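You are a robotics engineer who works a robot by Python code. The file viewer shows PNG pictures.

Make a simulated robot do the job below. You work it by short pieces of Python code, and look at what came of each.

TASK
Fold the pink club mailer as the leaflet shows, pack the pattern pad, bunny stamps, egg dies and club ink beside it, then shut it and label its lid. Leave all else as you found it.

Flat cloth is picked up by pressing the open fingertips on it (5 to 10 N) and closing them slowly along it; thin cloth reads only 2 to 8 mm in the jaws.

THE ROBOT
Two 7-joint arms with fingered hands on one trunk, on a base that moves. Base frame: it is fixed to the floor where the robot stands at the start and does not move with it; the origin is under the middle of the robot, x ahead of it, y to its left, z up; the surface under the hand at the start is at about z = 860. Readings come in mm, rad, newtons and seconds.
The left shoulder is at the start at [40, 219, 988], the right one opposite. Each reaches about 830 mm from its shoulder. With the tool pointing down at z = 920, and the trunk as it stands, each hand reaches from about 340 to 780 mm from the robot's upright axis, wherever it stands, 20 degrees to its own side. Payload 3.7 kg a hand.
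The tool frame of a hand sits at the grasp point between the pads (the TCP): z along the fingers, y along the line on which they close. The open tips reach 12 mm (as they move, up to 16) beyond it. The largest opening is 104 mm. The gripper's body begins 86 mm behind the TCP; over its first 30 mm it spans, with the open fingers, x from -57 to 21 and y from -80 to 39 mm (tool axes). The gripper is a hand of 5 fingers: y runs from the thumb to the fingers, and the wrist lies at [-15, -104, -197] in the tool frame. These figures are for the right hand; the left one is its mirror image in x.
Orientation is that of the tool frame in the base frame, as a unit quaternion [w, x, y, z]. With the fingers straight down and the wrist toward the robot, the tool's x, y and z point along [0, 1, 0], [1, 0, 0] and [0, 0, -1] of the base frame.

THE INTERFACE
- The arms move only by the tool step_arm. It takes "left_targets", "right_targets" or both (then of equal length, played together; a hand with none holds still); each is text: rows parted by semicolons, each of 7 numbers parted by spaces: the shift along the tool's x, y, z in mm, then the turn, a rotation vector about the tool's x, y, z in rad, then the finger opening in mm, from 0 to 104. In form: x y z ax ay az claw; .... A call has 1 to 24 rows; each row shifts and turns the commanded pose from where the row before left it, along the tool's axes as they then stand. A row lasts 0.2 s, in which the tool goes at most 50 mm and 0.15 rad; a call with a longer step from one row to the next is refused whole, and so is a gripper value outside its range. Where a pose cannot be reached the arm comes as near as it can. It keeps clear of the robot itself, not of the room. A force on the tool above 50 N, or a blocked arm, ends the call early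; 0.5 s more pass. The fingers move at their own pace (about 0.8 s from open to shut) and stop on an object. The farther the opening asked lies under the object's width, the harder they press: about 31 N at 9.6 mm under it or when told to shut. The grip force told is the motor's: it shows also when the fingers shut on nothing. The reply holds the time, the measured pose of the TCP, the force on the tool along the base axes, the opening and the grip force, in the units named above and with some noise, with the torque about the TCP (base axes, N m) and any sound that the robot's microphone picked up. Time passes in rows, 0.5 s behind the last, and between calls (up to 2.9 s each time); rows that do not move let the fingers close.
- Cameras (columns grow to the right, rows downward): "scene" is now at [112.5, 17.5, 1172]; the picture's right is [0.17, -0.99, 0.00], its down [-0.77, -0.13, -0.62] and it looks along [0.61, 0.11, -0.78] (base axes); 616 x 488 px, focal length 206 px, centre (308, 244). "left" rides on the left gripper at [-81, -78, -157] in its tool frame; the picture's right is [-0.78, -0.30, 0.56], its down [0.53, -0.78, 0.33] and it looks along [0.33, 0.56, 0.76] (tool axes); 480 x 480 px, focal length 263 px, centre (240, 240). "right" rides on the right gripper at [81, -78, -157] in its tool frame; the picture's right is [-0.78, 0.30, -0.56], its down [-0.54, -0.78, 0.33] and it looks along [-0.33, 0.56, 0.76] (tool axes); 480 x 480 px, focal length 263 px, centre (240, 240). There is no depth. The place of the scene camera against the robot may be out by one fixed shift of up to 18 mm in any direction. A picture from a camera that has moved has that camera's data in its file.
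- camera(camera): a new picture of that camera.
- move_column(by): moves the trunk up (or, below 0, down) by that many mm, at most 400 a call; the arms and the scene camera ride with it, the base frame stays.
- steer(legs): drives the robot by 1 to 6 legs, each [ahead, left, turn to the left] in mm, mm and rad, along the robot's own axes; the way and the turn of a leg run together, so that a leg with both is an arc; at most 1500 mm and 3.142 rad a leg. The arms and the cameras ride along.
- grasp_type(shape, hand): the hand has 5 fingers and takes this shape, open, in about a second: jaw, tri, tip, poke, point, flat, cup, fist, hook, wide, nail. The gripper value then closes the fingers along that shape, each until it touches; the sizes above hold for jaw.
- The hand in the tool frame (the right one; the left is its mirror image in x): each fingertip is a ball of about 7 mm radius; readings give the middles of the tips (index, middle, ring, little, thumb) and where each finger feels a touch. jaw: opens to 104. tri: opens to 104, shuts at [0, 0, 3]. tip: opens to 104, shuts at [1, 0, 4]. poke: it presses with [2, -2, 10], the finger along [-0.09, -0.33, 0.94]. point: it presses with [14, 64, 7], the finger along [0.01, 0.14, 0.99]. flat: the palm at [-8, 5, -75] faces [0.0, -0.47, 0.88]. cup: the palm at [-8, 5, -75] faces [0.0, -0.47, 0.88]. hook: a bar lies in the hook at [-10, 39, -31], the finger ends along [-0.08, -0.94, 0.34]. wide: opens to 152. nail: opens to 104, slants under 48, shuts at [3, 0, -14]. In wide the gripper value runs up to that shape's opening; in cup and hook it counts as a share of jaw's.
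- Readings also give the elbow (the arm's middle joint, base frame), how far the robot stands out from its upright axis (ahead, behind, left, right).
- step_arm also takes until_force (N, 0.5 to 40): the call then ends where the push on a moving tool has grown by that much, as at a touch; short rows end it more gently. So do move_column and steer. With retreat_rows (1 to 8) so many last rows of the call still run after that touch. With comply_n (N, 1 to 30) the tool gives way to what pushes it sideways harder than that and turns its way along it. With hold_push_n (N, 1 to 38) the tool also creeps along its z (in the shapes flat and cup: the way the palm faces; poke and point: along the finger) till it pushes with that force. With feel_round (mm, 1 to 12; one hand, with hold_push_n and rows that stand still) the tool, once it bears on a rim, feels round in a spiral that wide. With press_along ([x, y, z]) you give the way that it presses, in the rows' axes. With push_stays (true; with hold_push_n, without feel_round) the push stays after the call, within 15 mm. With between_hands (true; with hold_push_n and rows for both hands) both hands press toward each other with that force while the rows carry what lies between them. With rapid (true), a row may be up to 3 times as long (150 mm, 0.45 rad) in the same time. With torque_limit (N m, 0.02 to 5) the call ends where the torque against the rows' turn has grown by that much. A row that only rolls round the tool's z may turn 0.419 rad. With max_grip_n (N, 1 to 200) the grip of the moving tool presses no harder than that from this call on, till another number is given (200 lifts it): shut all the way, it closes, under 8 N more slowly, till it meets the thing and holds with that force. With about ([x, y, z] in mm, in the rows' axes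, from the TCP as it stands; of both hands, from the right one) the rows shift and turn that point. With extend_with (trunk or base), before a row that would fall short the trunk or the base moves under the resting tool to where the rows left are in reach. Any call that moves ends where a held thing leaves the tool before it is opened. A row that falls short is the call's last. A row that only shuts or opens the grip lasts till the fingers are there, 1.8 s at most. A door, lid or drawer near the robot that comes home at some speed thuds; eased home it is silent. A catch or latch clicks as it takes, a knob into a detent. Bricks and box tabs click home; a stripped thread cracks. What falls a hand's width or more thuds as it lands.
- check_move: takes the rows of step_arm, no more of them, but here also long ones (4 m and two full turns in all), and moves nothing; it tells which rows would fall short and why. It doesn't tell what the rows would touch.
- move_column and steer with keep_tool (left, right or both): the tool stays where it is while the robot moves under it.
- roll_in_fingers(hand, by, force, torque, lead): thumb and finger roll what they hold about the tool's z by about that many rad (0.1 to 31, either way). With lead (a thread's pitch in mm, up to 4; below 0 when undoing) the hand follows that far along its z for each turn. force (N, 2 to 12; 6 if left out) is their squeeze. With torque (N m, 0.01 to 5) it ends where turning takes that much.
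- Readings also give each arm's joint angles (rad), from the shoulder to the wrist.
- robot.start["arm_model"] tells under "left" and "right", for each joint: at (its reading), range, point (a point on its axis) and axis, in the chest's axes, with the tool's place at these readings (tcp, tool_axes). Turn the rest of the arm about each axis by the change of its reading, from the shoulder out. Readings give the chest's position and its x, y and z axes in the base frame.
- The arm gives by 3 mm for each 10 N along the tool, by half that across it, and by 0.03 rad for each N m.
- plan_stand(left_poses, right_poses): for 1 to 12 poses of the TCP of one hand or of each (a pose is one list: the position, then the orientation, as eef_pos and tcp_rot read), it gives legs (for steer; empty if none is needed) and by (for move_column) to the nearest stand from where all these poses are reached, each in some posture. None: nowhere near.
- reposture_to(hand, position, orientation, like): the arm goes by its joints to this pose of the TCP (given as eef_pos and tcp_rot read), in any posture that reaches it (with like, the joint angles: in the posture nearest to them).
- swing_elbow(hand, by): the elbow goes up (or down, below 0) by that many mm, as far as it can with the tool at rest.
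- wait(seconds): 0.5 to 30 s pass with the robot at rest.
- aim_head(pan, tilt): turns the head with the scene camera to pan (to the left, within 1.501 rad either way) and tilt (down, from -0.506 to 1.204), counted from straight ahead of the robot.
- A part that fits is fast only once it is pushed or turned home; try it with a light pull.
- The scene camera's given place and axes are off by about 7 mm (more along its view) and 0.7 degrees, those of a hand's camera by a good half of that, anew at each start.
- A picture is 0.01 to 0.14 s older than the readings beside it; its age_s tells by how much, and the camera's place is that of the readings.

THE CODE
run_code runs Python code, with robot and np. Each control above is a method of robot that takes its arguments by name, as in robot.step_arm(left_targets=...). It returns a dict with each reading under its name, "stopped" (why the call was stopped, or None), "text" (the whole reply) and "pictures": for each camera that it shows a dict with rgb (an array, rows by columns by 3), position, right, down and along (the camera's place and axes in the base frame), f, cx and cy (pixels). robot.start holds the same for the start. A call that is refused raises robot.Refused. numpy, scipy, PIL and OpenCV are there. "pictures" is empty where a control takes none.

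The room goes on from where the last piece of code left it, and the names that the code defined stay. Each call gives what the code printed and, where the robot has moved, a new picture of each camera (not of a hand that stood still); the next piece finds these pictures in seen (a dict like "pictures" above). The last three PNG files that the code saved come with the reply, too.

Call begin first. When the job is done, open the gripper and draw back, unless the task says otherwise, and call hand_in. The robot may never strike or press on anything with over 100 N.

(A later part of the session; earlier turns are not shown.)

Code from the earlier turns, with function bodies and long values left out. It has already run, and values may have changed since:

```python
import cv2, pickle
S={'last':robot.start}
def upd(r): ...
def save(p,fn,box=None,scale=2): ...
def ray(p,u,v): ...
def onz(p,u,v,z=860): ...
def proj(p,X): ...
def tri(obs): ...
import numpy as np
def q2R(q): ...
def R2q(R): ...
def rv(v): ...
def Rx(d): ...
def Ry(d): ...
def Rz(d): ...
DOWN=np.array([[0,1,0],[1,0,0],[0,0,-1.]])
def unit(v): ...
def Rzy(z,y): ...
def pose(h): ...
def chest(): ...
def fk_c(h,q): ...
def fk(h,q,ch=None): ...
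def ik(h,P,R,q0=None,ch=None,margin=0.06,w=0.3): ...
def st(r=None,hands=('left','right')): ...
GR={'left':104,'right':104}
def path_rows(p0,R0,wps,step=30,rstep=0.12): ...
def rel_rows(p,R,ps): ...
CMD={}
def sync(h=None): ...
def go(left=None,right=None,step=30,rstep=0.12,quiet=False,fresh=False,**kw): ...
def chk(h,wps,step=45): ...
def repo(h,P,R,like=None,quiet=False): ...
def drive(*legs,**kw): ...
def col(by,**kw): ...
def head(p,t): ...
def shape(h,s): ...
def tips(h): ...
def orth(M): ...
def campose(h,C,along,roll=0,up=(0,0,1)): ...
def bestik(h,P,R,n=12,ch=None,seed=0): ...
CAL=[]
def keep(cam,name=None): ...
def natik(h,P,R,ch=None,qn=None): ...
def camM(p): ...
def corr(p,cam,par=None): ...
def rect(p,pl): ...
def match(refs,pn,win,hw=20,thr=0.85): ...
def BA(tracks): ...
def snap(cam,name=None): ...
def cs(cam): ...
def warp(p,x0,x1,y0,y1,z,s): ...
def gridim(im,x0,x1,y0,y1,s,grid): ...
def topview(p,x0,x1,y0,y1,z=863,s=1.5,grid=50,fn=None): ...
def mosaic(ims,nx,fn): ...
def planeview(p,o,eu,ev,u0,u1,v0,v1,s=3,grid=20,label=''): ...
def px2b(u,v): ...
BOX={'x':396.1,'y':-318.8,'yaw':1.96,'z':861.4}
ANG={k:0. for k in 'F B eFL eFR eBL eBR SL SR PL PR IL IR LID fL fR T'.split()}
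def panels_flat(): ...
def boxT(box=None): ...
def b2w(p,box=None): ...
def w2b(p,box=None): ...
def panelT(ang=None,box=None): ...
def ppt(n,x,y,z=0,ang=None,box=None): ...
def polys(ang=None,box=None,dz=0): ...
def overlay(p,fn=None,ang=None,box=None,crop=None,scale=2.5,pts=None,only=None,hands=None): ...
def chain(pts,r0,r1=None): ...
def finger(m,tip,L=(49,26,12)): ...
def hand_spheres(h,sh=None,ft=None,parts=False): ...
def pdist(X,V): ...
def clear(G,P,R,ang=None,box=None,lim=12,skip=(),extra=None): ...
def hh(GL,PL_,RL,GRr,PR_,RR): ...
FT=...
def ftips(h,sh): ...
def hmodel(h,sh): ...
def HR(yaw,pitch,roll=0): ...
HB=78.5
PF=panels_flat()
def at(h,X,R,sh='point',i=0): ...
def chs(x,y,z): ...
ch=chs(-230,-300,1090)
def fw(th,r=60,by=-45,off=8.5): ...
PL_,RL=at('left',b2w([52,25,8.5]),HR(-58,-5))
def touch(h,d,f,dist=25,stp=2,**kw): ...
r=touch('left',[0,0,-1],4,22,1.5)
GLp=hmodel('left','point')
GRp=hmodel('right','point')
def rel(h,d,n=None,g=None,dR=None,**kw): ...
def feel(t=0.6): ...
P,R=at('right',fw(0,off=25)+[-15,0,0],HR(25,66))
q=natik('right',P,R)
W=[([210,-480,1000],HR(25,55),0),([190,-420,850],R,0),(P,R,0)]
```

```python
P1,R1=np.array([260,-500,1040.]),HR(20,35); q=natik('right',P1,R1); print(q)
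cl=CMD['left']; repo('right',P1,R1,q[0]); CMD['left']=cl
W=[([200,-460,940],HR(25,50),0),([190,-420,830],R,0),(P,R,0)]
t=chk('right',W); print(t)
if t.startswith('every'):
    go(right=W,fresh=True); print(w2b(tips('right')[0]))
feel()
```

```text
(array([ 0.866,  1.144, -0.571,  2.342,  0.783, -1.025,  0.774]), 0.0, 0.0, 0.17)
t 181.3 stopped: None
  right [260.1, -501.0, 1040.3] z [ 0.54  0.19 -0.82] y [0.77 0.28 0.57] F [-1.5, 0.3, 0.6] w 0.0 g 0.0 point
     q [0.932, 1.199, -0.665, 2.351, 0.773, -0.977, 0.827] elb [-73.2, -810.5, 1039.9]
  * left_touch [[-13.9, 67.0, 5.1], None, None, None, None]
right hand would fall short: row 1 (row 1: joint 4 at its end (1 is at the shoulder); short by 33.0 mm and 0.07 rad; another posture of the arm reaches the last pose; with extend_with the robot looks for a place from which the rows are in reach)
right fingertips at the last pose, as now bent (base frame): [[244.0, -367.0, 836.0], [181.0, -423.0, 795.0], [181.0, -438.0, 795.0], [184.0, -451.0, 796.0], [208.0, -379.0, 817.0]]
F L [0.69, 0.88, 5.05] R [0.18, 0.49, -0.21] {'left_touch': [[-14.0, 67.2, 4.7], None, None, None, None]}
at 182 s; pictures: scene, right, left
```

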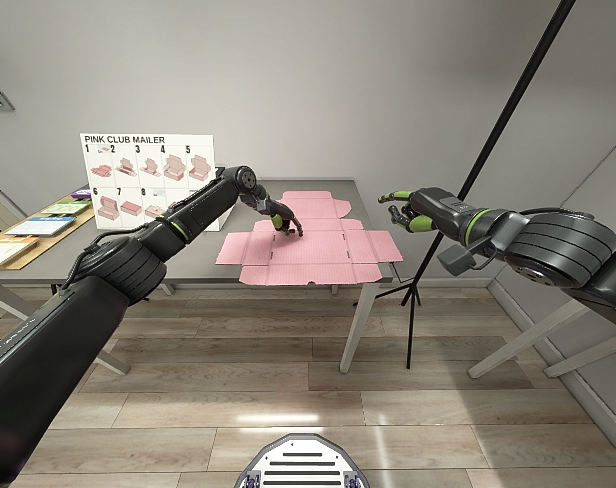

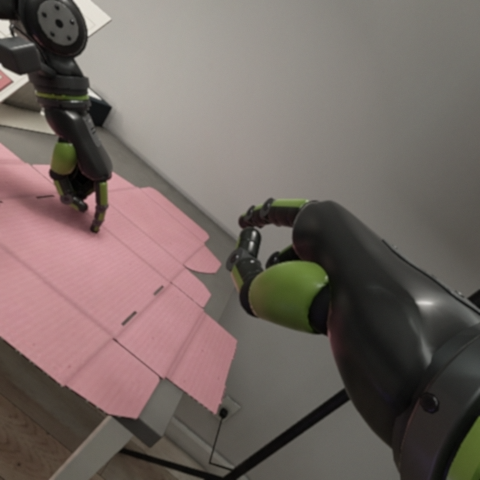

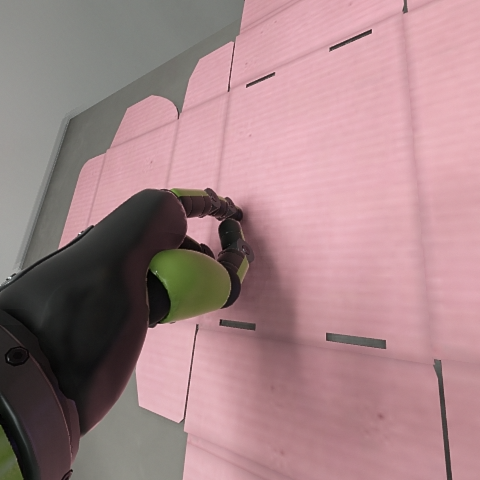

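```python
def sweep(h,W,G=None,ang=None,lim=10,skip=(),start=None):
    G=G or hand_spheres(h); out={}
    for Pp,Rr,g in path_rows(*(start or pose(h)),W,10,0.08):
        for k,v in clear(G,Pp,Rr,ang,lim=lim,skip=skip).items(): out[k]=min(out.get(k,99),v)
    return out
def sgo(h,W,**kw):
    t=chk(h,W)
    if not t.startswith('every'): print('NOT RUN',t); return None
    return go(**{h:W},**kw)
W=[([240,-490,920],HR(27,42),0),([190,-440,860],HR(27,52),0),([185,-420,790],R,0),(P,R,0)]
print(sweep('right',W))
r=sgo('right',W,fresh=True); print(w2b(tips('right')[0]))
```

```text
{}
t 185.2 stopped: None
  right [227.7, -388.9, 779.5] z [ 0.83  0.39 -0.41] y [0.37 0.17 0.91] F [0.5, 0.1, 0.7] w 0.0 g 0.0 point
     q [-0.297, 0.051, -0.115, 1.874, -0.909, 0.379, 0.963] elb [-258.7, -530.7, 783.6]
  * left_touch [[-14.0, 66.1, 5.3], None, None, None, None]
  * right joints allow a turn about the tool's z of [0.349, -4.712]
  ! right off by [0.6 3.1 1. ] 0.004
[-152.665  -41.263  -24.277]
at 185 s; pictures: scene, right
```

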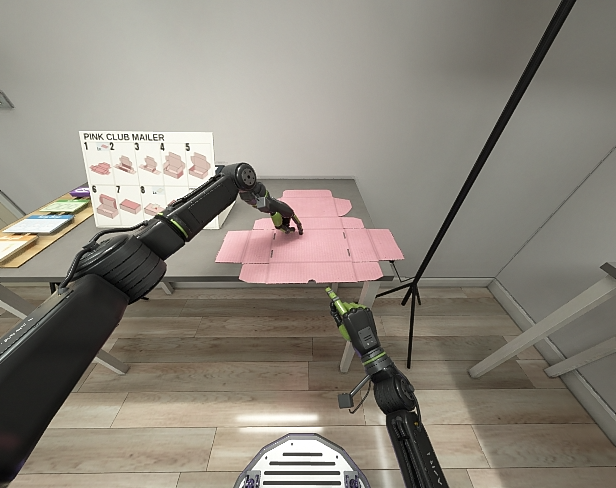

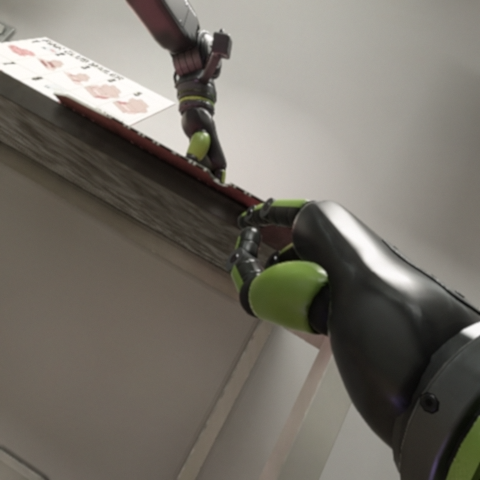

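```python
def fwp(th,r=60,by=-45): return (*at('right',fw(th,r,by),HR(25,66-max(0,th)*0.3)),0)
go(right=[(*at('right',fw(0,off=22),HR(25,66)),0)],fresh=True,quiet=True)
r=go(right=[fwp(th)+(1,) for th in range(0,61,5)]); feel()
a=snap('scene'); al=snap('left'); print(w2b(tips('right')[0]),w2b(fw(60)))
r=go(right=[fwp(th)+(1,) for th in range(55,9,-5)]); feel()
b=snap('scene'); bl=snap('left')
cr=(200,170,420,310)
mosaic([overlay(a,ang={'F':60},crop=cr,scale=3.5),overlay(b,ang={'F':40},crop=cr,scale=3.5)],2,'a.png')
mosaic([overlay(al,ang={'F':60},crop=(0,0,480,480),scale=1.6),overlay(bl,ang={'F':40},crop=(0,0,480,480),scale=1.6)],2,'b.png')
```

```text
t 189.7 stopped: None
  right [247.3, -400.3, 859.3] z [ 0.67  0.31 -0.67] y [0.6  0.29 0.74] F [-2.0, -0.8, -2.3] w 96.3 g 0.0 point
     q [0.248, 0.813, -0.745, 2.244, -0.37, -0.606, 1.107] elb [-113.3, -737.7, 875.0]
  * left_touch [[-18.5, 67.2, 4.8], None, None, None, None]
  * right_touch [[12.4, 66.2, -27.8], None, None, None, None]
  * right joints allow a turn about the tool's z of [1.571, -5.236]
  ! right off by [-2.3 -2.1 -2.6] 0.007
F L [0.12, 3.68, 12.65] R [-1.7, 0.02, -2.28] {'left_touch': [[-17.5, 67.0, 4.9], None, None, None, None], 'right_touch': [[11.8, 64.6, -26.8], None, None, None, None]}
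[-118.976  -47.293   43.834] [-115.861  -45.      47.712]
t 192.8 stopped: None
  right [238.9, -396.0, 805.6] z [ 0.81  0.38 -0.45] y [0.41 0.2  0.89] F [0.0, 0.1, -0.6] w 0.0 g 0.1 point
     q [-0.243, 0.206, -0.206, 1.974, -1.073, 0.176, 1.237] elb [-242.5, -576.9, 789.0]
  * left_touch [[-17.6, 67.0, 4.9], None, None, None, None]
  * right_touch [[12.7, 68.2, -14.1], None, None, None, None]
  * right joints allow a turn about the tool's z of [0.698, -4.887]
  ! right off by [ 0.1 -2.7 -1.3] 0.008
F L [0.33, -0.75, 4.84] R [-0.78, 0.15, -0.81] {'left_touch': [[-17.7, 67.3, 5.0], None, None, None, None], 'right_touch': [[10.6, 66.7, -13.9], None, None, None, None]}
at 193 s; pictures: scene, right, left, a.png, b.png
```

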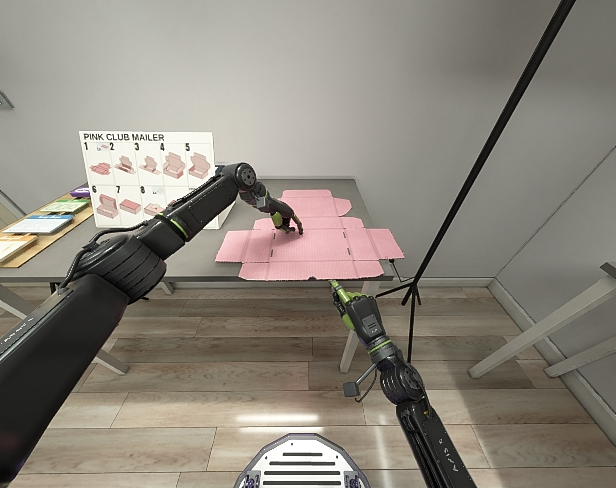

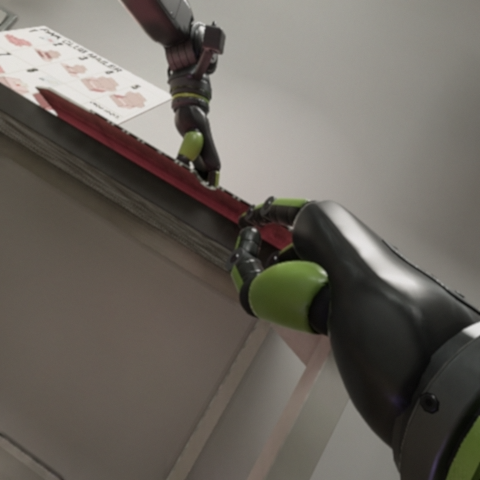

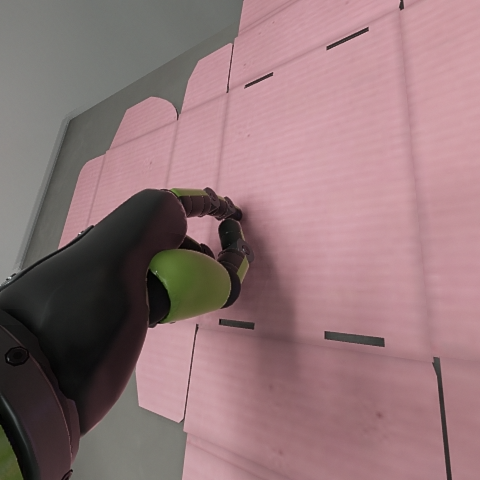

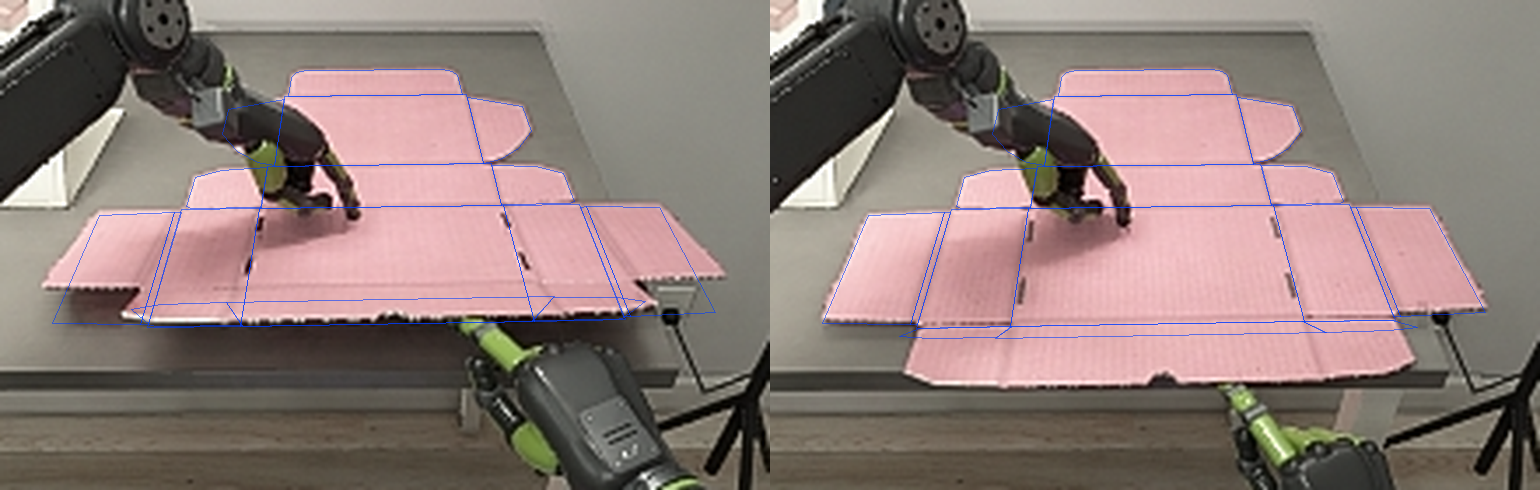

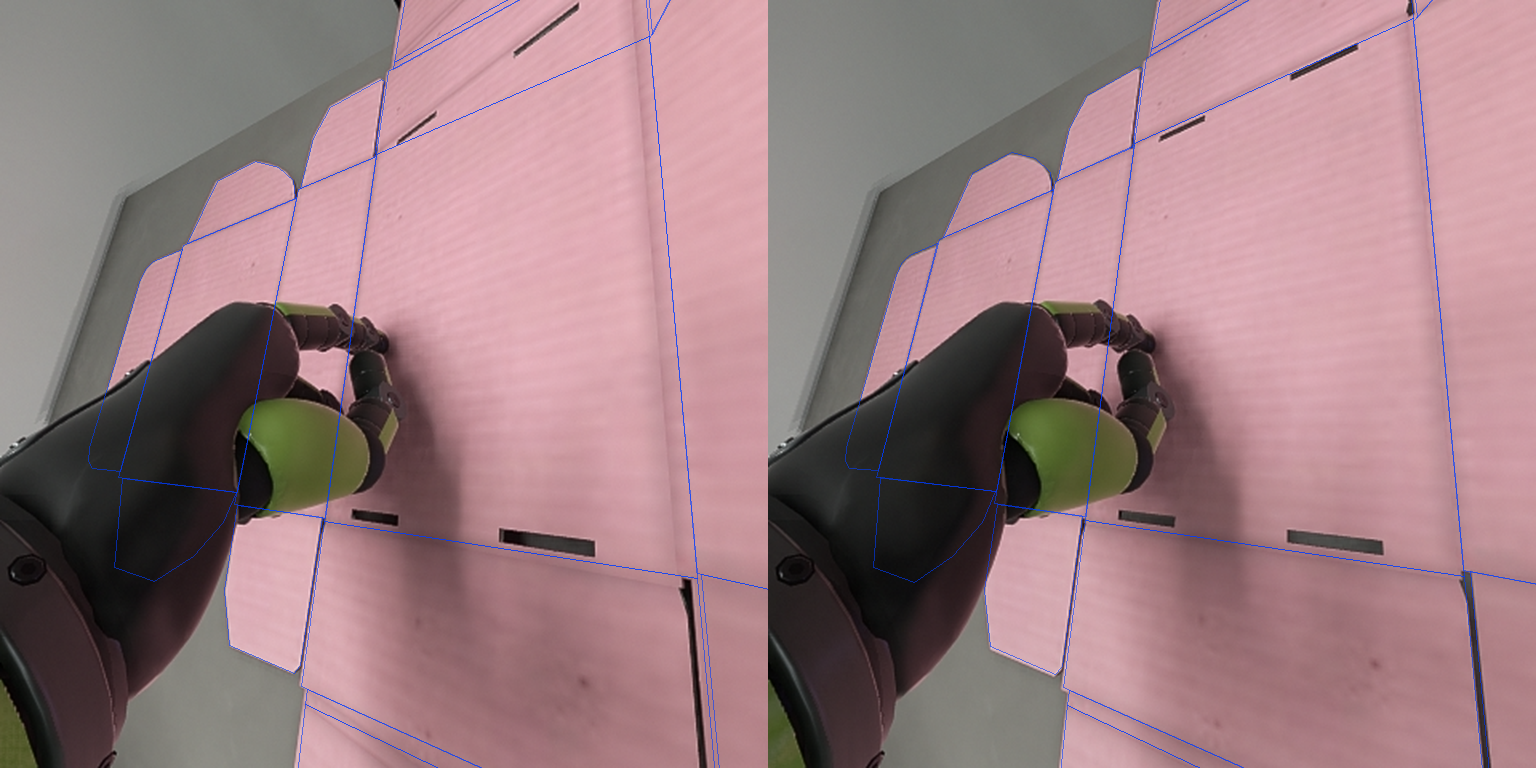

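```python
go(right=[(*at('right',fw(0,off=20),HR(25,66)),0)],quiet=True)
rel('left',[0,0,20],quiet=True)
PL_,RL=at('left',b2w([-8,10,8]),HR(-80,-8))
print(natik('left',PL_,RL),clear(GLp,PL_,RL,{'F':125}))
sgo('left',[(PL_+[0,0,20],RL,0)],fresh=True,quiet=True)
go(left=[(PL_+[0,0,6],RL,0)],fresh=True,quiet=True)
def press(h,f,maxd=25):
    touch(h,[0,0,-1],2.5,maxd,1.5)
    for i in range(4):
        r=upd(robot.wait(seconds=0.5)); F=r[h+'_mean force'][2]
        if abs(F-f)<max(0.8,0.15*f): break
        rel(h,[0,0,-np.clip((f-F)*0.4,-3,4)],2,quiet=True)
    print('press',h,r[h+'_mean force'],np.round(w2b(tips(h)[0]),1))
press('left',12)
overlay(snap('scene'),'a.png',crop=(200,170,420,310),scale=5)
```

```text
! left off by [ 0.   2.6 -0.3] 0.011
(array([ 1.408,  0.156, -1.104,  0.707,  1.53 , -1.413, -0.922]), 0.0, 0.0, 0.56) {'index-base': -0.5, 'index-table': 2.4, 'thumb-F': 3.7}
  ! left off by [ 1.3  0.3 18.8] 0.004
touch left stopped in row 7 (left hand): the force on the tool changed by as much as was asked; the commanded pose now lies on the row's line, as far along as the tool got tip [ 388.1 -308.7  869.5] F [0.8, 0.2, 1.3] {'left_touch': [[-13.2, 64.9, 6.3], None, None, None, None]}
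  ! left off by [-1.5 -1.2  4.3] 0.015
  ! left off by [-1.5 -1.   5.7] 0.018
  ! left off by [-1.1 -0.7  7.6] 0.019
press left [-0.84, 1.91, 9.69] [-9.2 10.   8. ]
at 203 s; pictures: scene, right, left, a.png
```

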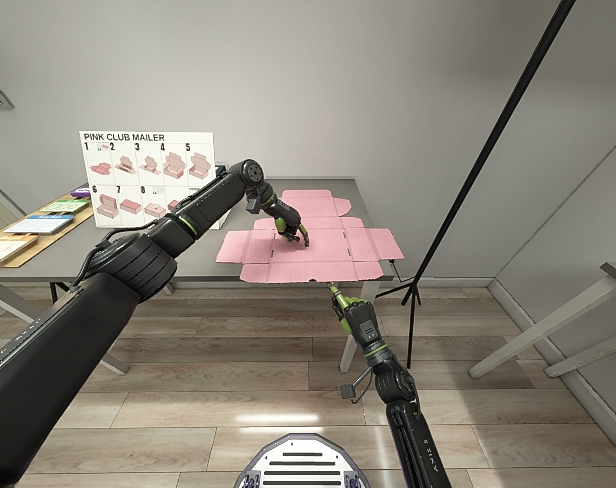

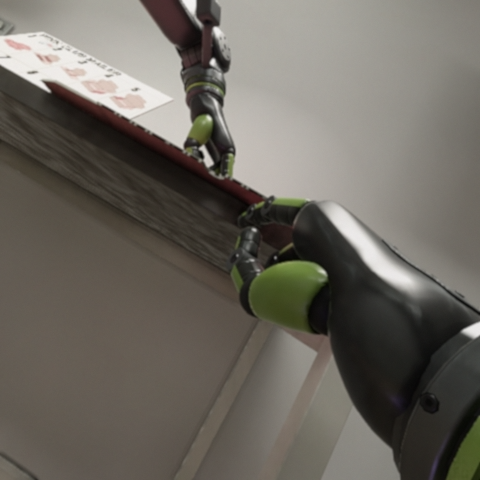

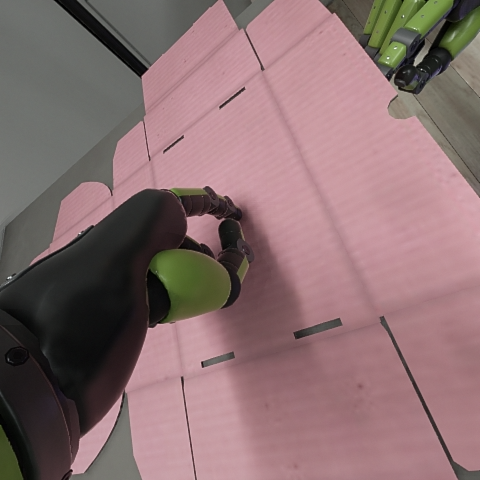

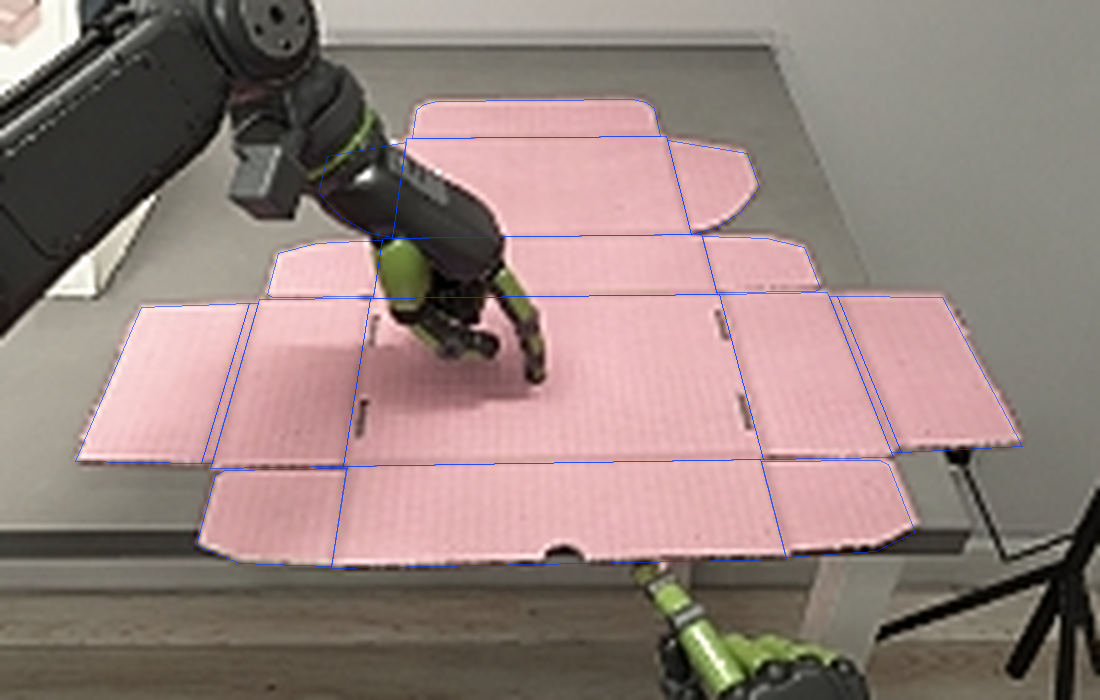

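```python
def fwp(th,r=58,by=-25): return (*at('right',fw(th,r,by),HR(25,66-max(0,th)*0.3)),0)
go(right=[(*at('right',fw(0,60,-25,off=20),HR(25,66)),0)],fresh=True,quiet=True)
def logf(th,h='right',pn='F'):
    r=upd(robot.wait(seconds=1.0)); F=np.array(r[h+'_mean force']); P,R=pose(h); tt=r.get(h+'_touch')
    tt=[t for t in (tt or []) if t is not None]
    X=P+R@np.array(tt[0]) if tt else tips(h)[0]
    _,pt,ax,_=PF[pn]; Rp,tp=panelT()[PF[pn][0]]; o=Rp@np.array([*pt,0])+tp; a=Rp@np.array(ax,float)
    print(th,'F',F,'M %.3f'%(np.cross(X-o,-F)@a/1000),'contact',np.round(w2b(X),1),len(tt),'other',r[('left' if h=='right' else 'right')+'_mean force'],{k:v for k,v in r.items() if 'sound' in k})
last=0; ims=[]
for th in (15,30,45,60,75,90):
    go(right=[fwp(t)+(1,) for t in np.linspace(last,th,4)[1:]],quiet=True); last=th; logf(th)
    if th in(30,60,90): ims.append(overlay(snap('left'),ang={'F':th},crop=(0,0,480,480),scale=1.1))
mosaic(ims,3,'a.png')
```

```text
15 F [-1.52 -0.81 -3.36] M 0.259 contact [-147.   -31.1   18.5] 1 other [-0.61, 1.5, 11.25] {}
30 F [-1.93 -0.75 -4.97] M 0.305 contact [-129.1  -31.6   27.5] 1 other [0.61, 1.05, 11.52] {}
45 F [-1.6  -0.31 -5.08] M 0.286 contact [-122.   -28.5   40.6] 1 other [0.93, 0.77, 11.74] {}
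60 F [-2.86 -0.71 -4.45] M 0.259 contact [-105.3  -24.2   48.5] 1 other [1.62, 0.28, 11.1] {}
75 F [-3.18  0.26 -1.44] M 0.201 contact [-92.7 -25.6  57. ] 1 other [1.68, 0.93, 11.05] {}
  ! right off by [0.4 0.4 2.5] 0.014
90 F [-3.55  0.99 -0.53] M 0.209 contact [-78.3 -24.9  59.5] 1 other [1.61, 0.4, 10.68] {}
at 218 s; pictures: scene, right, a.png
```

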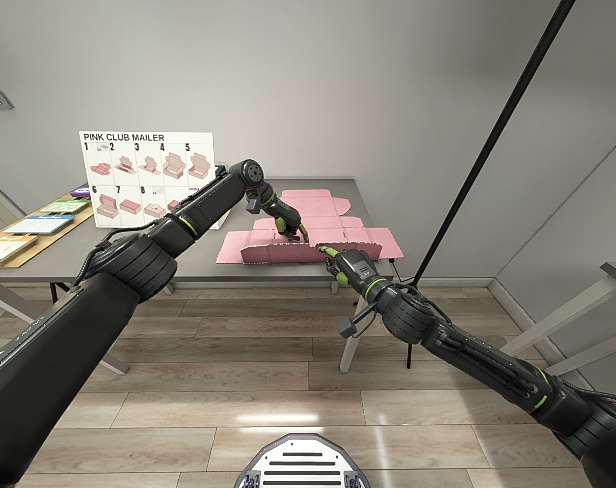

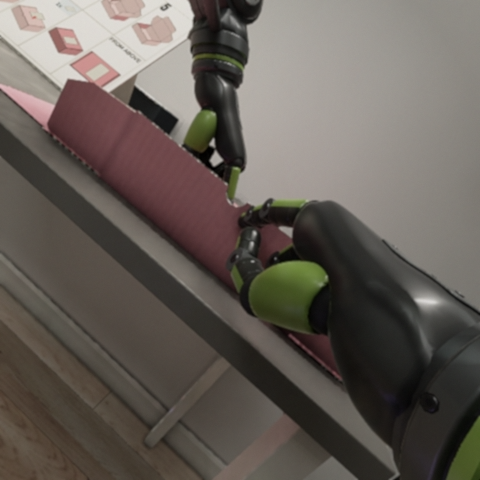

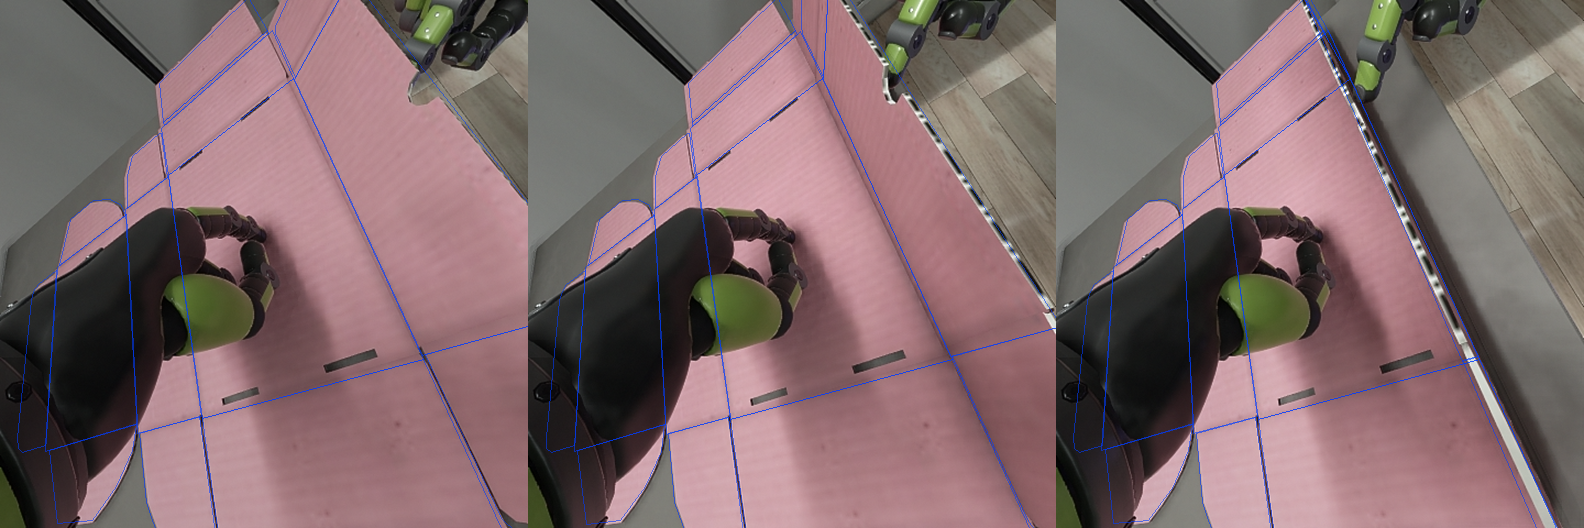

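```python
lib5='''
def pinkness(p):
    I=p['rgb'].astype(np.float32); return (I[...,0]-I[...,1])/(I[...,0]+I[...,1]+20)
def prep(p):
    if 'pk' not in p:
        I=p['rgb'].astype(np.float32); pk=pinkness(p)
        p['pk']=np.dstack([np.clip(pk/0.10,0,1)*60,np.log(I.mean(2)+20)*110]).astype(np.float32)
        p['pk']=cv2.GaussianBlur(p['pk'],(0,0),0.7)
    return p['pk']
def edge_samples(PP,names,sp=5):
    X=[];D=[];N=[]
    for n in names:
        V=PP[n]
        for a,b in zip(V,np.roll(V,-1,0)):
            L=np.linalg.norm(b-a); k=max(1,int(L/sp)); t=(np.arange(k)+.5)/k
            X.append(a+t[:,None]*(b-a)); D.append(np.tile((b-a)/L,(k,1))); N+=[n]*k
    return np.vstack(X),np.vstack(D),np.array(N)
def visible(p,X,PP):
    o=p['position']; vis=np.ones(len(X),bool); d=X-o; L=np.linalg.norm(d,axis=1)
    for n,V in PP.items():
        nn=unit(np.cross(V[1]-V[0],V[2]-V[1])); den=d@nn; t=((V[0]-o)@nn)/np.where(np.abs(den)<1e-9,1e-9,den)
        Y=o+t[:,None]*d; ins=(t>0)&((1-t)*L>5)
        for a,b in zip(V,np.roll(V,-1,0)): ins&=(np.cross(b-a,Y-a)@nn>=0)
        vis&=~ins
    return vis
def escore(pics,ang,box,names,w=1.5):
    PP=polys(ang,box); X,D,N=edge_samples(PP,names); tot=0
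    for p in pics:
        F=prep(p); ok=visible(p,X,PP)&((X-p['position'])@p['along']>20)
        if not ok.any(): continue
        a=proj(p,X[ok]); t=proj(p,X[ok]+D[ok])-a; ln=np.linalg.norm(t,axis=1)+1e-9; n=np.stack([-t[:,1],t[:,0]],1)/ln[:,None]
        def smp(q): return cv2.remap(F,(q[:,0]-.5).astype(np.float32)[None],(q[:,1]-.5).astype(np.float32)[None],cv2.INTER_LINEAR,borderMode=cv2.BORDER_REPLICATE)[0]
        A,B,C=smp(a+n*w),smp(a-n*w),smp(a); ins=(a[:,0]>2)&(a[:,1]>2)&(a[:,0]<F.shape[1]-2)&(a[:,1]<F.shape[0]-2)
        s=np.linalg.norm(A-C,axis=1)+np.linalg.norm(B-C,axis=1); pk=np.maximum(A[:,0],B[:,0])/60
        tot+=(ins*(np.minimum(s,50)*pk**2-6)*np.minimum(ln,1.0)).sum()
    return tot
def subtree(n): return [n]+sum([subtree(k) for k in PF if PF[k][0]==n],[])
def fitang(pics,n,lo=None,hi=None,own=False,ang=None):
    a=dict(ANG); a.update(ang or {}); lo=a[n]-15 if lo is None else lo; hi=a[n]+15 if hi is None else hi
    names=[n] if own else subtree(n); ths=np.arange(lo,hi+.1,1.0)
    sc=np.array([escore(pics,{**a,n:t},None,names) for t in ths]); i=int(sc.argmax())
    t=ths[i]
    if 0<i<len(ths)-1: t+=0.5*(sc[i-1]-sc[i+1])/(sc[i-1]-2*sc[i]+sc[i+1])
    ANG[n]=round(float(t),1); return n,ANG[n],round(float(sc[i])),round(float(np.median(sc)))
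from scipy.optimize import minimize
def fitbox(pics,names=None,rng=0,angs=()):
    names=names or list(PF); b0=dict(BOX); a0=dict(ANG)
    def un(v): return {**a0,**{k:a0[k]+v[3+i]*1.5 for i,k in enumerate(angs)}},{**b0,'x':b0['x']+v[0],'y':b0['y']+v[1],'yaw':b0['yaw']+v[2]*0.4}
    v=np.zeros(3+len(angs))
    if rng:
        g=np.arange(-rng,rng+.1,4.); c=[(escore(pics,*un(np.r_[i,j,k,np.zeros(len(angs))]),names,w=3),i,j,k) for i in g for j in g for k in g[::2]]; v[:3]=max(c)[1:]
    for w,sz in((3,4),(1.5,1.5)):
        s=minimize(lambda v:-escore(pics,*un(v),names,w=w),v,method='Nelder-Mead',options=dict(initial_simplex=np.vstack([v,v+sz*np.eye(len(v))]),xatol=0.1,fatol=1,maxfev=150+60*len(angs))); v=s.x
    a,b=un(v); BOX.update({k:round(float(x),2) for k,x in b.items()}); ANG.update({k:round(float(x),1) for k,x in a.items()})
    print('box',BOX,{k:ANG[k] for k in angs},'score',round(-s.fun))
def show(pics,fn='a.png',size=800,**kw):
    ims=[]
    for p in pics:
        uv=proj(p,np.vstack(list(polys().values()))); H,W=p['rgb'].shape[:2]
        cr=(int(max(0,uv[:,0].min()-15)),int(max(0,uv[:,1].min()-15)),int(min(W,uv[:,0].max()+15)),int(min(H,uv[:,1].max()+15)))
        if cr[2]-cr[0]<20 or cr[3]-cr[1]<20: cr=(0,0,W,H)
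        ims.append(overlay(p,crop=cr,scale=size/max(cr[2]-cr[0],cr[3]-cr[1]),**kw))
    mosaic(ims,len(ims),fn)
'''
open('lib5.py','w').write(lib5); exec(lib5)
ANG['F']=90; pp=[snap('left'),snap('scene')]; fitbox(pp,angs=['F'])
for th in (80,70,60,45,30):
    go(right=[fwp(th)+(2,)],quiet=True); logf(th)
pp=[snap('left'),snap('scene')]; print(fitang(pp,'F',20,95)); show(pp)
```

```text
box {'x': 398.25, 'y': -321.46, 'yaw': 3.15, 'z': 861.4} {'F': 89.5} score 19547
  ! right off by [ 1.4 -0.2  3.7] 0.01
80 F [-2.52  0.63  0.15] M 0.141 contact [-85.1 -26.7  57.4] 1 other [1.72, -0.06, 10.8] {}
  ! right off by [ 2.  -1.8  1.2] 0.007
70 F [-1.76 -0.61 -0.34] M 0.100 contact [-96.9 -27.7  52.5] 1 other [1.26, 0.56, 11.41] {}
  ! right off by [ 2.8 -1.5  0.4] 0.008
60 F [-0.5  -0.4  -0.18] M 0.029 contact [-102.8  -26.9   46.9] 1 other [1.58, 0.42, 10.9] {}
  ! right off by [ 2.7 -2.5  0.2] 0.003
45 F [-0.09  0.28  0.11] M -0.003 contact [-123.   -26.3   31.9] 0 other [1.72, -0.17, 11.13] {}
30 F [-0.09 -0.23 -0.17] M 0.011 contact [-132.4  -25.3   19.3] 0 other [1.25, 0.65, 11.23] {}
('F', 60.0, 3753, 986)
at 228 s; pictures: scene, right, left, a.png
```

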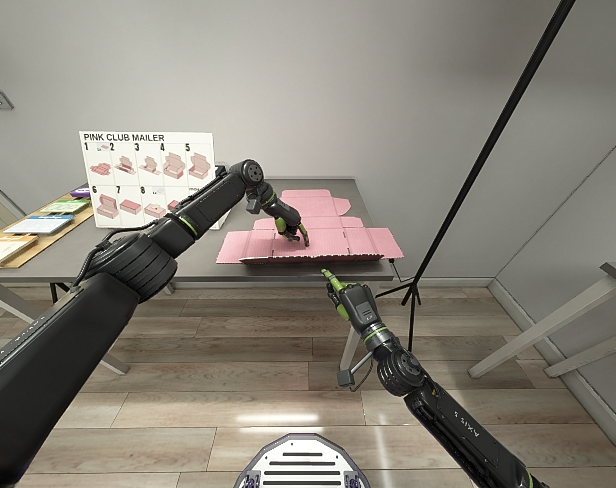

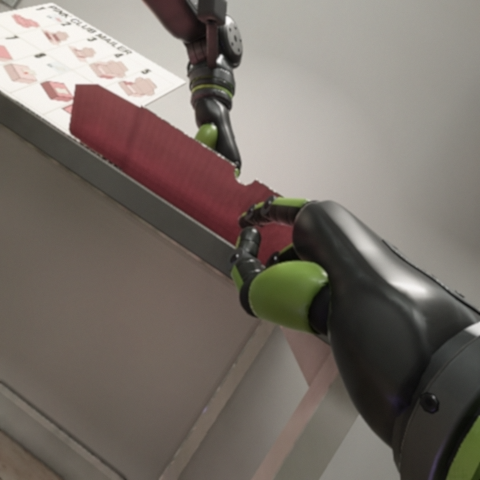

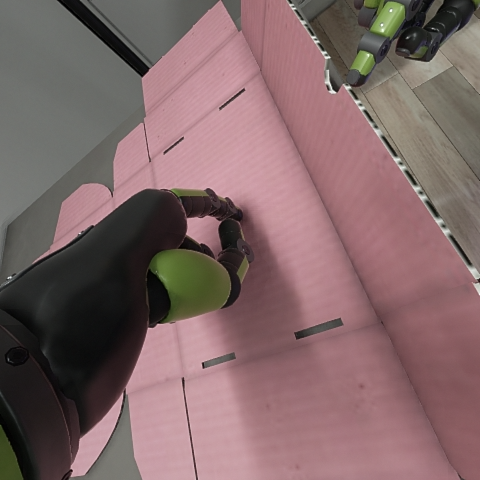

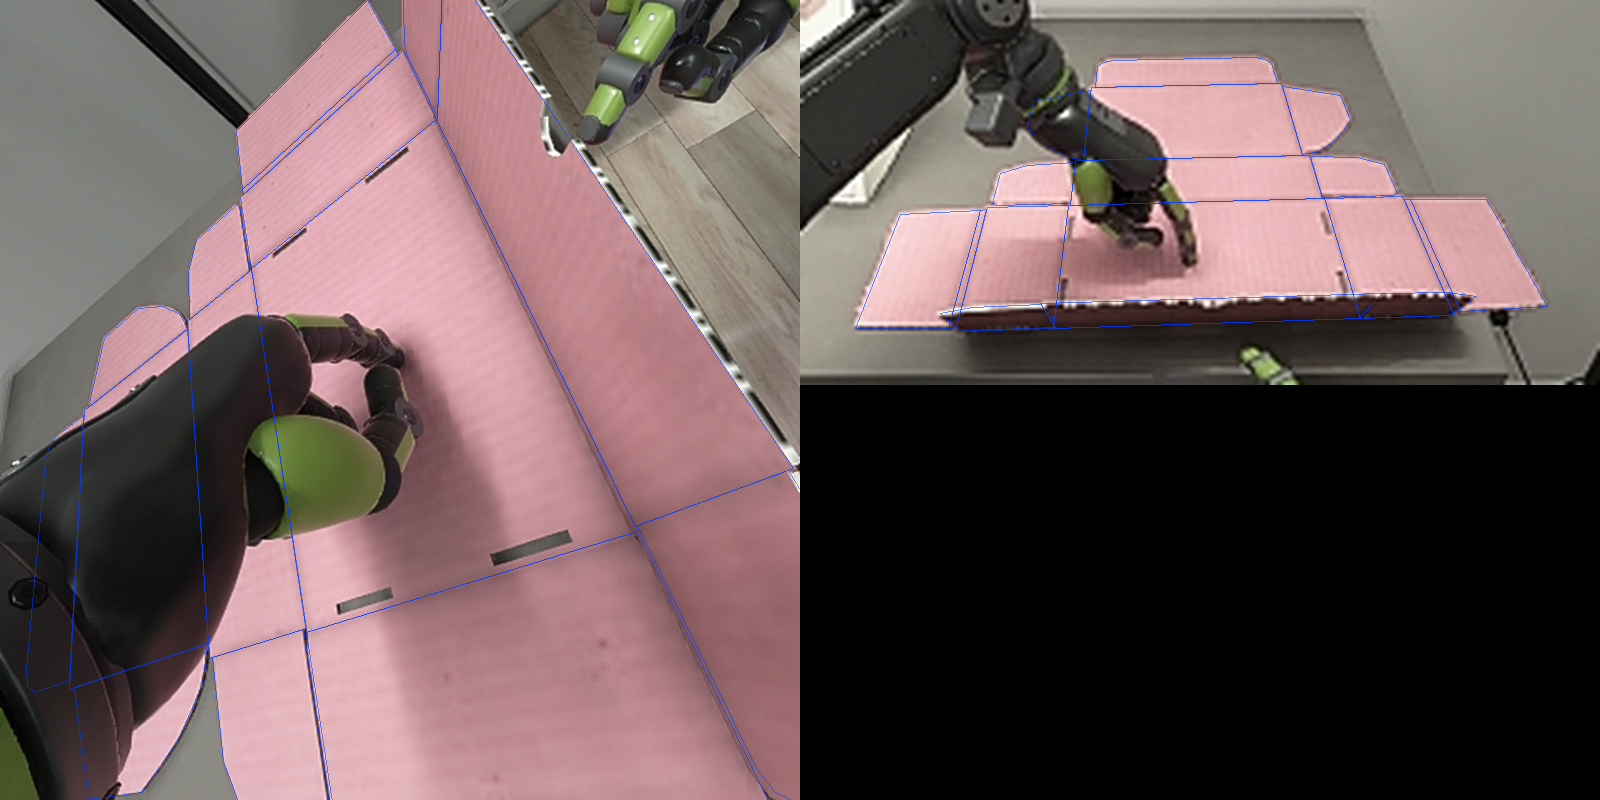

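```python
def minclear(G,P,R,angs,box=None,skip=()):
    m=99;k0=None
    for a in angs:
        for k,v in clear(G,P,R,a,box,lim=60).items():
            if k in skip: continue
            if v<m: m,k0=v,k
    return m,k0
B2={**BOX,'y':-435}
res=[]
for sh in('point','poke'):
    G=hmodel('left',sh)
    for bx in(-20,0):
      for by in(-50,40):
        for yaw in(0,-25,-50,-75):
            for pitch in(-10,5,20,35):
                for roll in(0,-20):
                    R=Rz(yaw)@Rx(roll)@Ry(-pitch)@DOWN
                    P,R=at('left',b2w([bx,by,8],B2),R,sh)
                    m,k=minclear(G,P,R,[{'B':122,'LID':5,'F':60}],B2,skip=('index-base','index-table'))
                    res.append((m,sh,bx,by,yaw,pitch,roll,k))
res.sort(reverse=True)
for r_ in res[:25]: print(r_)
```

```text
(10.9, 'point', 0, 40, 0, -10, -20, 'cam-T')
(10.6, 'point', 0, 40, -25, 5, -20, 'thumb-F')
(10.6, 'point', 0, -50, -25, 5, -20, 'thumb-F')
(8.7, 'poke', -20, 40, -25, 20, -20, 'ring-LID')
(8.7, 'poke', -20, -50, -25, 20, -20, 'ring-LID')
(7.5, 'poke', 0, 40, 0, 20, -20, 'index-LID')
(7.5, 'poke', 0, -50, 0, 20, -20, 'index-LID')
(6.9, 'poke', -20, 40, -25, 20, 0, 'little-LID')
(6.9, 'poke', -20, -50, -25, 20, 0, 'little-LID')
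(6.7, 'point', 0, 40, -25, 5, 0, 'thumb-F')
(6.7, 'point', 0, -50, -25, 5, 0, 'thumb-F')
(6.3, 'poke', -20, 40, 0, 5, -20, 'index-LID')
(6.3, 'poke', -20, -50, 0, 5, -20, 'index-LID')
(4.7, 'point', -20, 40, -50, 5, 0, 'palm-fL')
(3.4, 'poke', 0, 40, 0, 20, 0, 'middle-LID')
(3.4, 'poke', 0, -50, 0, 20, 0, 'middle-LID')
(3.2, 'poke', -20, 40, 0, 20, -20, 'thumb-F')
(3.2, 'poke', -20, -50, 0, 20, -20, 'thumb-F')
(3.0, 'poke', -20, 40, 0, 20, 0, 'thumb-F')
(3.0, 'poke', -20, -50, 0, 20, 0, 'thumb-F')
(2.8, 'point', -20, 40, -50, 5, -20, 'wrist-fL')
(2.6, 'poke', -20, 40, -50, 35, -20, 'little-fL')
(2.4, 'point', 0, -50, 0, -10, -20, 'wrist-T')
(2.0, 'poke', -20, 40, 0, 5, 0, 'middle-LID')
(2.0, 'poke', -20, -50, 0, 5, 0, 'middle-LID')
at 228 s; pictures: none, as the robot has not moved
```

```python
P,R=pose('right'); sgo('right',[(P+[-10,-40,10],R,0),([240,-520,930],HR(27,40),0),([290,-560,1050],HR(25,30),0)],fresh=True,quiet=True)
sync('left'); rel('left',[0,0,120],quiet=True)
# lamp pole
c1=corr(CAL[38],'scene'); c2=corr(CAL[26],'scene')
def vline(obs):
    A=[];b=[]
    for p,u,v in obs:
        o,d=ray(p,u,v); n=unit([-d[1],d[0]]); A.append(n); b.append(n@o[:2])
    return np.linalg.lstsq(np.array(A),np.array(b),rcond=None)[0]
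print('pole',vline([(c1,424,265),(c1,590,5),(corr(CAL[24],'scene'),548,298),(corr(CAL[27],'scene'),376,220)]))
shape('left','jaw')
go(left=[(np.r_[pose('left')[0][:2]+[30,-60],1010],HR(-50,0),104)],fresh=True,quiet=True)
drive([90,-110,0],keep_tool='left'); st()
pp=[snap('left'),snap('scene')]; fitbox(pp,angs=['F']); show(pp)
```

```text
! right off by [ 2.1 -1.6 -0.6] 0.003
  ! left off by [ 3.2 -2.  -7.2] 0.032
pole [ 616.074 -890.488]
left jaw [[-6.1, 59.4, 2.7], [10.7, 56.0, 5.1], [26.7, 48.9, 1.5], [42.7, 47.3, -14.7], [-1.8, -52.0, 4.4]] 95.7 None
  ! left off by [-3.3 -2.3  1.5] 0.004
base [-135.3, -412.4, 0.005] None
t 239.3 stopped: None
  left [418.8, -308.7, 1010.7] z [ 0.  0. -1.] y [ 0.64 -0.77  0.  ] F [-0.5, -0.6, -0.6] w 96.6 g 0.1 jaw
     q [1.489, 0.585, -1.061, 1.501, 1.463, -1.379, -0.003] elb [175.2, -27.3, 1082.7]
  right [382.3, -670.8, 1050.0] z [ 0.45  0.21 -0.87] y [0.79 0.36 0.5 ] F [0.4, 0.4, -1.1] w 95.8 g 0.2 point
     q [1.075, 1.295, -0.735, 2.07, 1.248, -0.826, 0.38] elb [1.4, -930.1, 1060.6]
box {'x': 400.83, 'y': -322.78, 'yaw': 3.05, 'z': 861.4} {'F': 58.8} score 16693
at 241 s; pictures: scene, right, left, a.png
```

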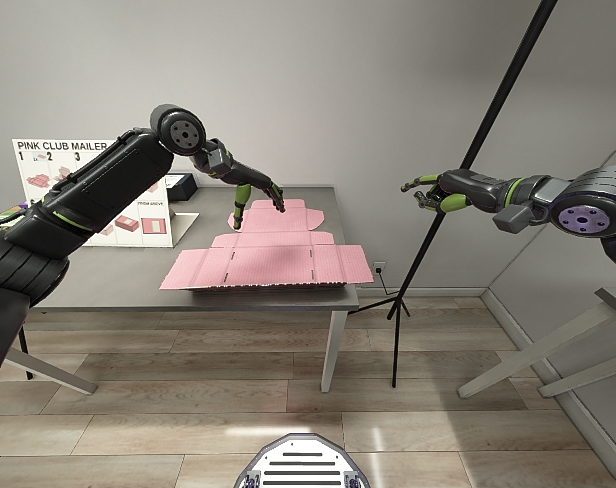

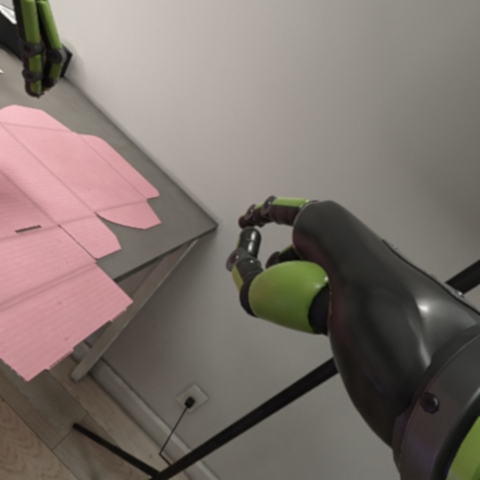

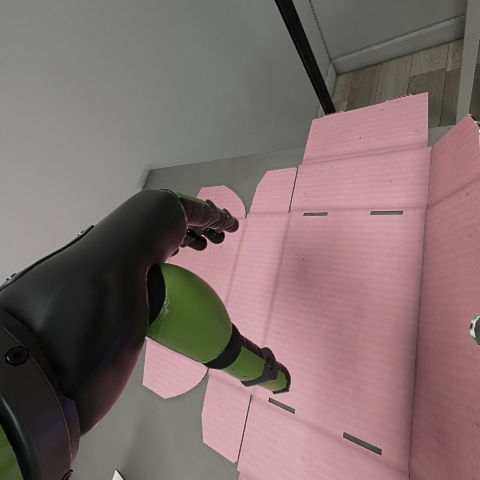

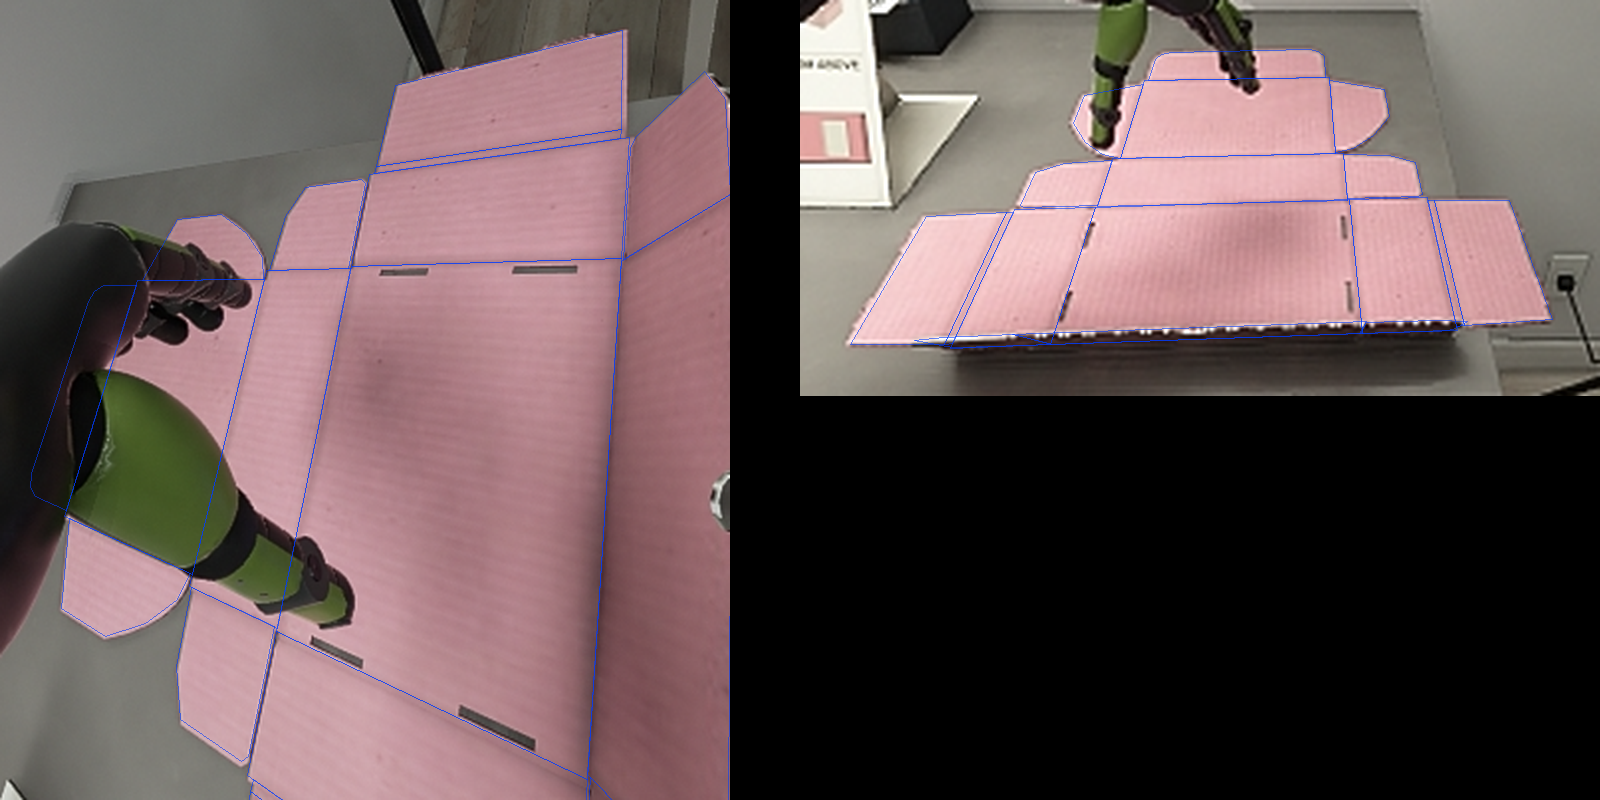

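```python
R=HR(-55,0); P=b2w([8,5,25]); go(left=[(P,R,104,8)],fresh=True,quiet=True); print(S['last']['left_fingertips'])
press('left',7); print(S['last'].get('left_touch'))
def drag(h,target,n=None,dz=0):
    """move the pressed hand rigidly with the box to the target (x,y,yaw)"""
    P,R=CMD[h]; b0=dict(BOX); W=[]
    n=n or int(max(4,np.hypot(target[0]-b0['x'],target[1]-b0['y'])/7,abs(target[2]-b0['yaw'])/2))
    for i in range(1,n+1):
        t=i/n; b={**b0,'x':b0['x']+(target[0]-b0['x'])*t,'y':b0['y']+(target[1]-b0['y'])*t,'yaw':b0['yaw']+(target[2]-b0['yaw'])*t}
        W.append((b2w(w2b(P,b0),b),Rz(b['yaw']-b0['yaw'])@R,GR[h],1))
    r=go(**{h:W},quiet=True); BOX.update(b); return r
drag('left',(366,-436,0)); feel()
pp=[snap('left'),snap('scene')]; fitbox(pp,rng=12,angs=['F']); show(pp)
```

```text
[[-6.1, 59.4, 2.7], [11.1, 59.1, 4.0], [26.8, 59.1, -0.2], [43.3, 56.9, -18.3], [-0.6, -60.2, 2.1]]
  ! left off by [-0.6  0.2 11.9] 0.005
touch left stopped in row 11 (left hand): the force on the tool changed by as much as was asked; the commanded pose now lies on the row's line, as far along as the tool got tip [ 438.6 -369.3  871.6] F [0.2, 0.0, 1.5] {'left_touch': [None, [9.5, 62.3, 10.8], None, None, None]}
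  ! left off by [ 0.4 -0.4  3. ] 0.008
  ! left off by [ 1.2 -1.2  3.2] 0.011
  ! left off by [ 1.2 -1.4  4.1] 0.012
press left [-1.31, 0.14, 5.64] [ 36.2 -50.    9.7]
[None, [9.2, 61.9, 11.3], None, None, None]
  ! left off by [2.  0.5 5. ] 0.017
F L [0.89, 2.37, 6.61] R [0.16, 0.13, -0.08] {'left_touch': [None, [8.1, 63.7, 10.6], None, None, None]}
box {'x': 380.74, 'y': -421.72, 'yaw': 3.9, 'z': 861.4} {'F': 77.9} score 1341
at 260 s; pictures: scene, left, a.png
```

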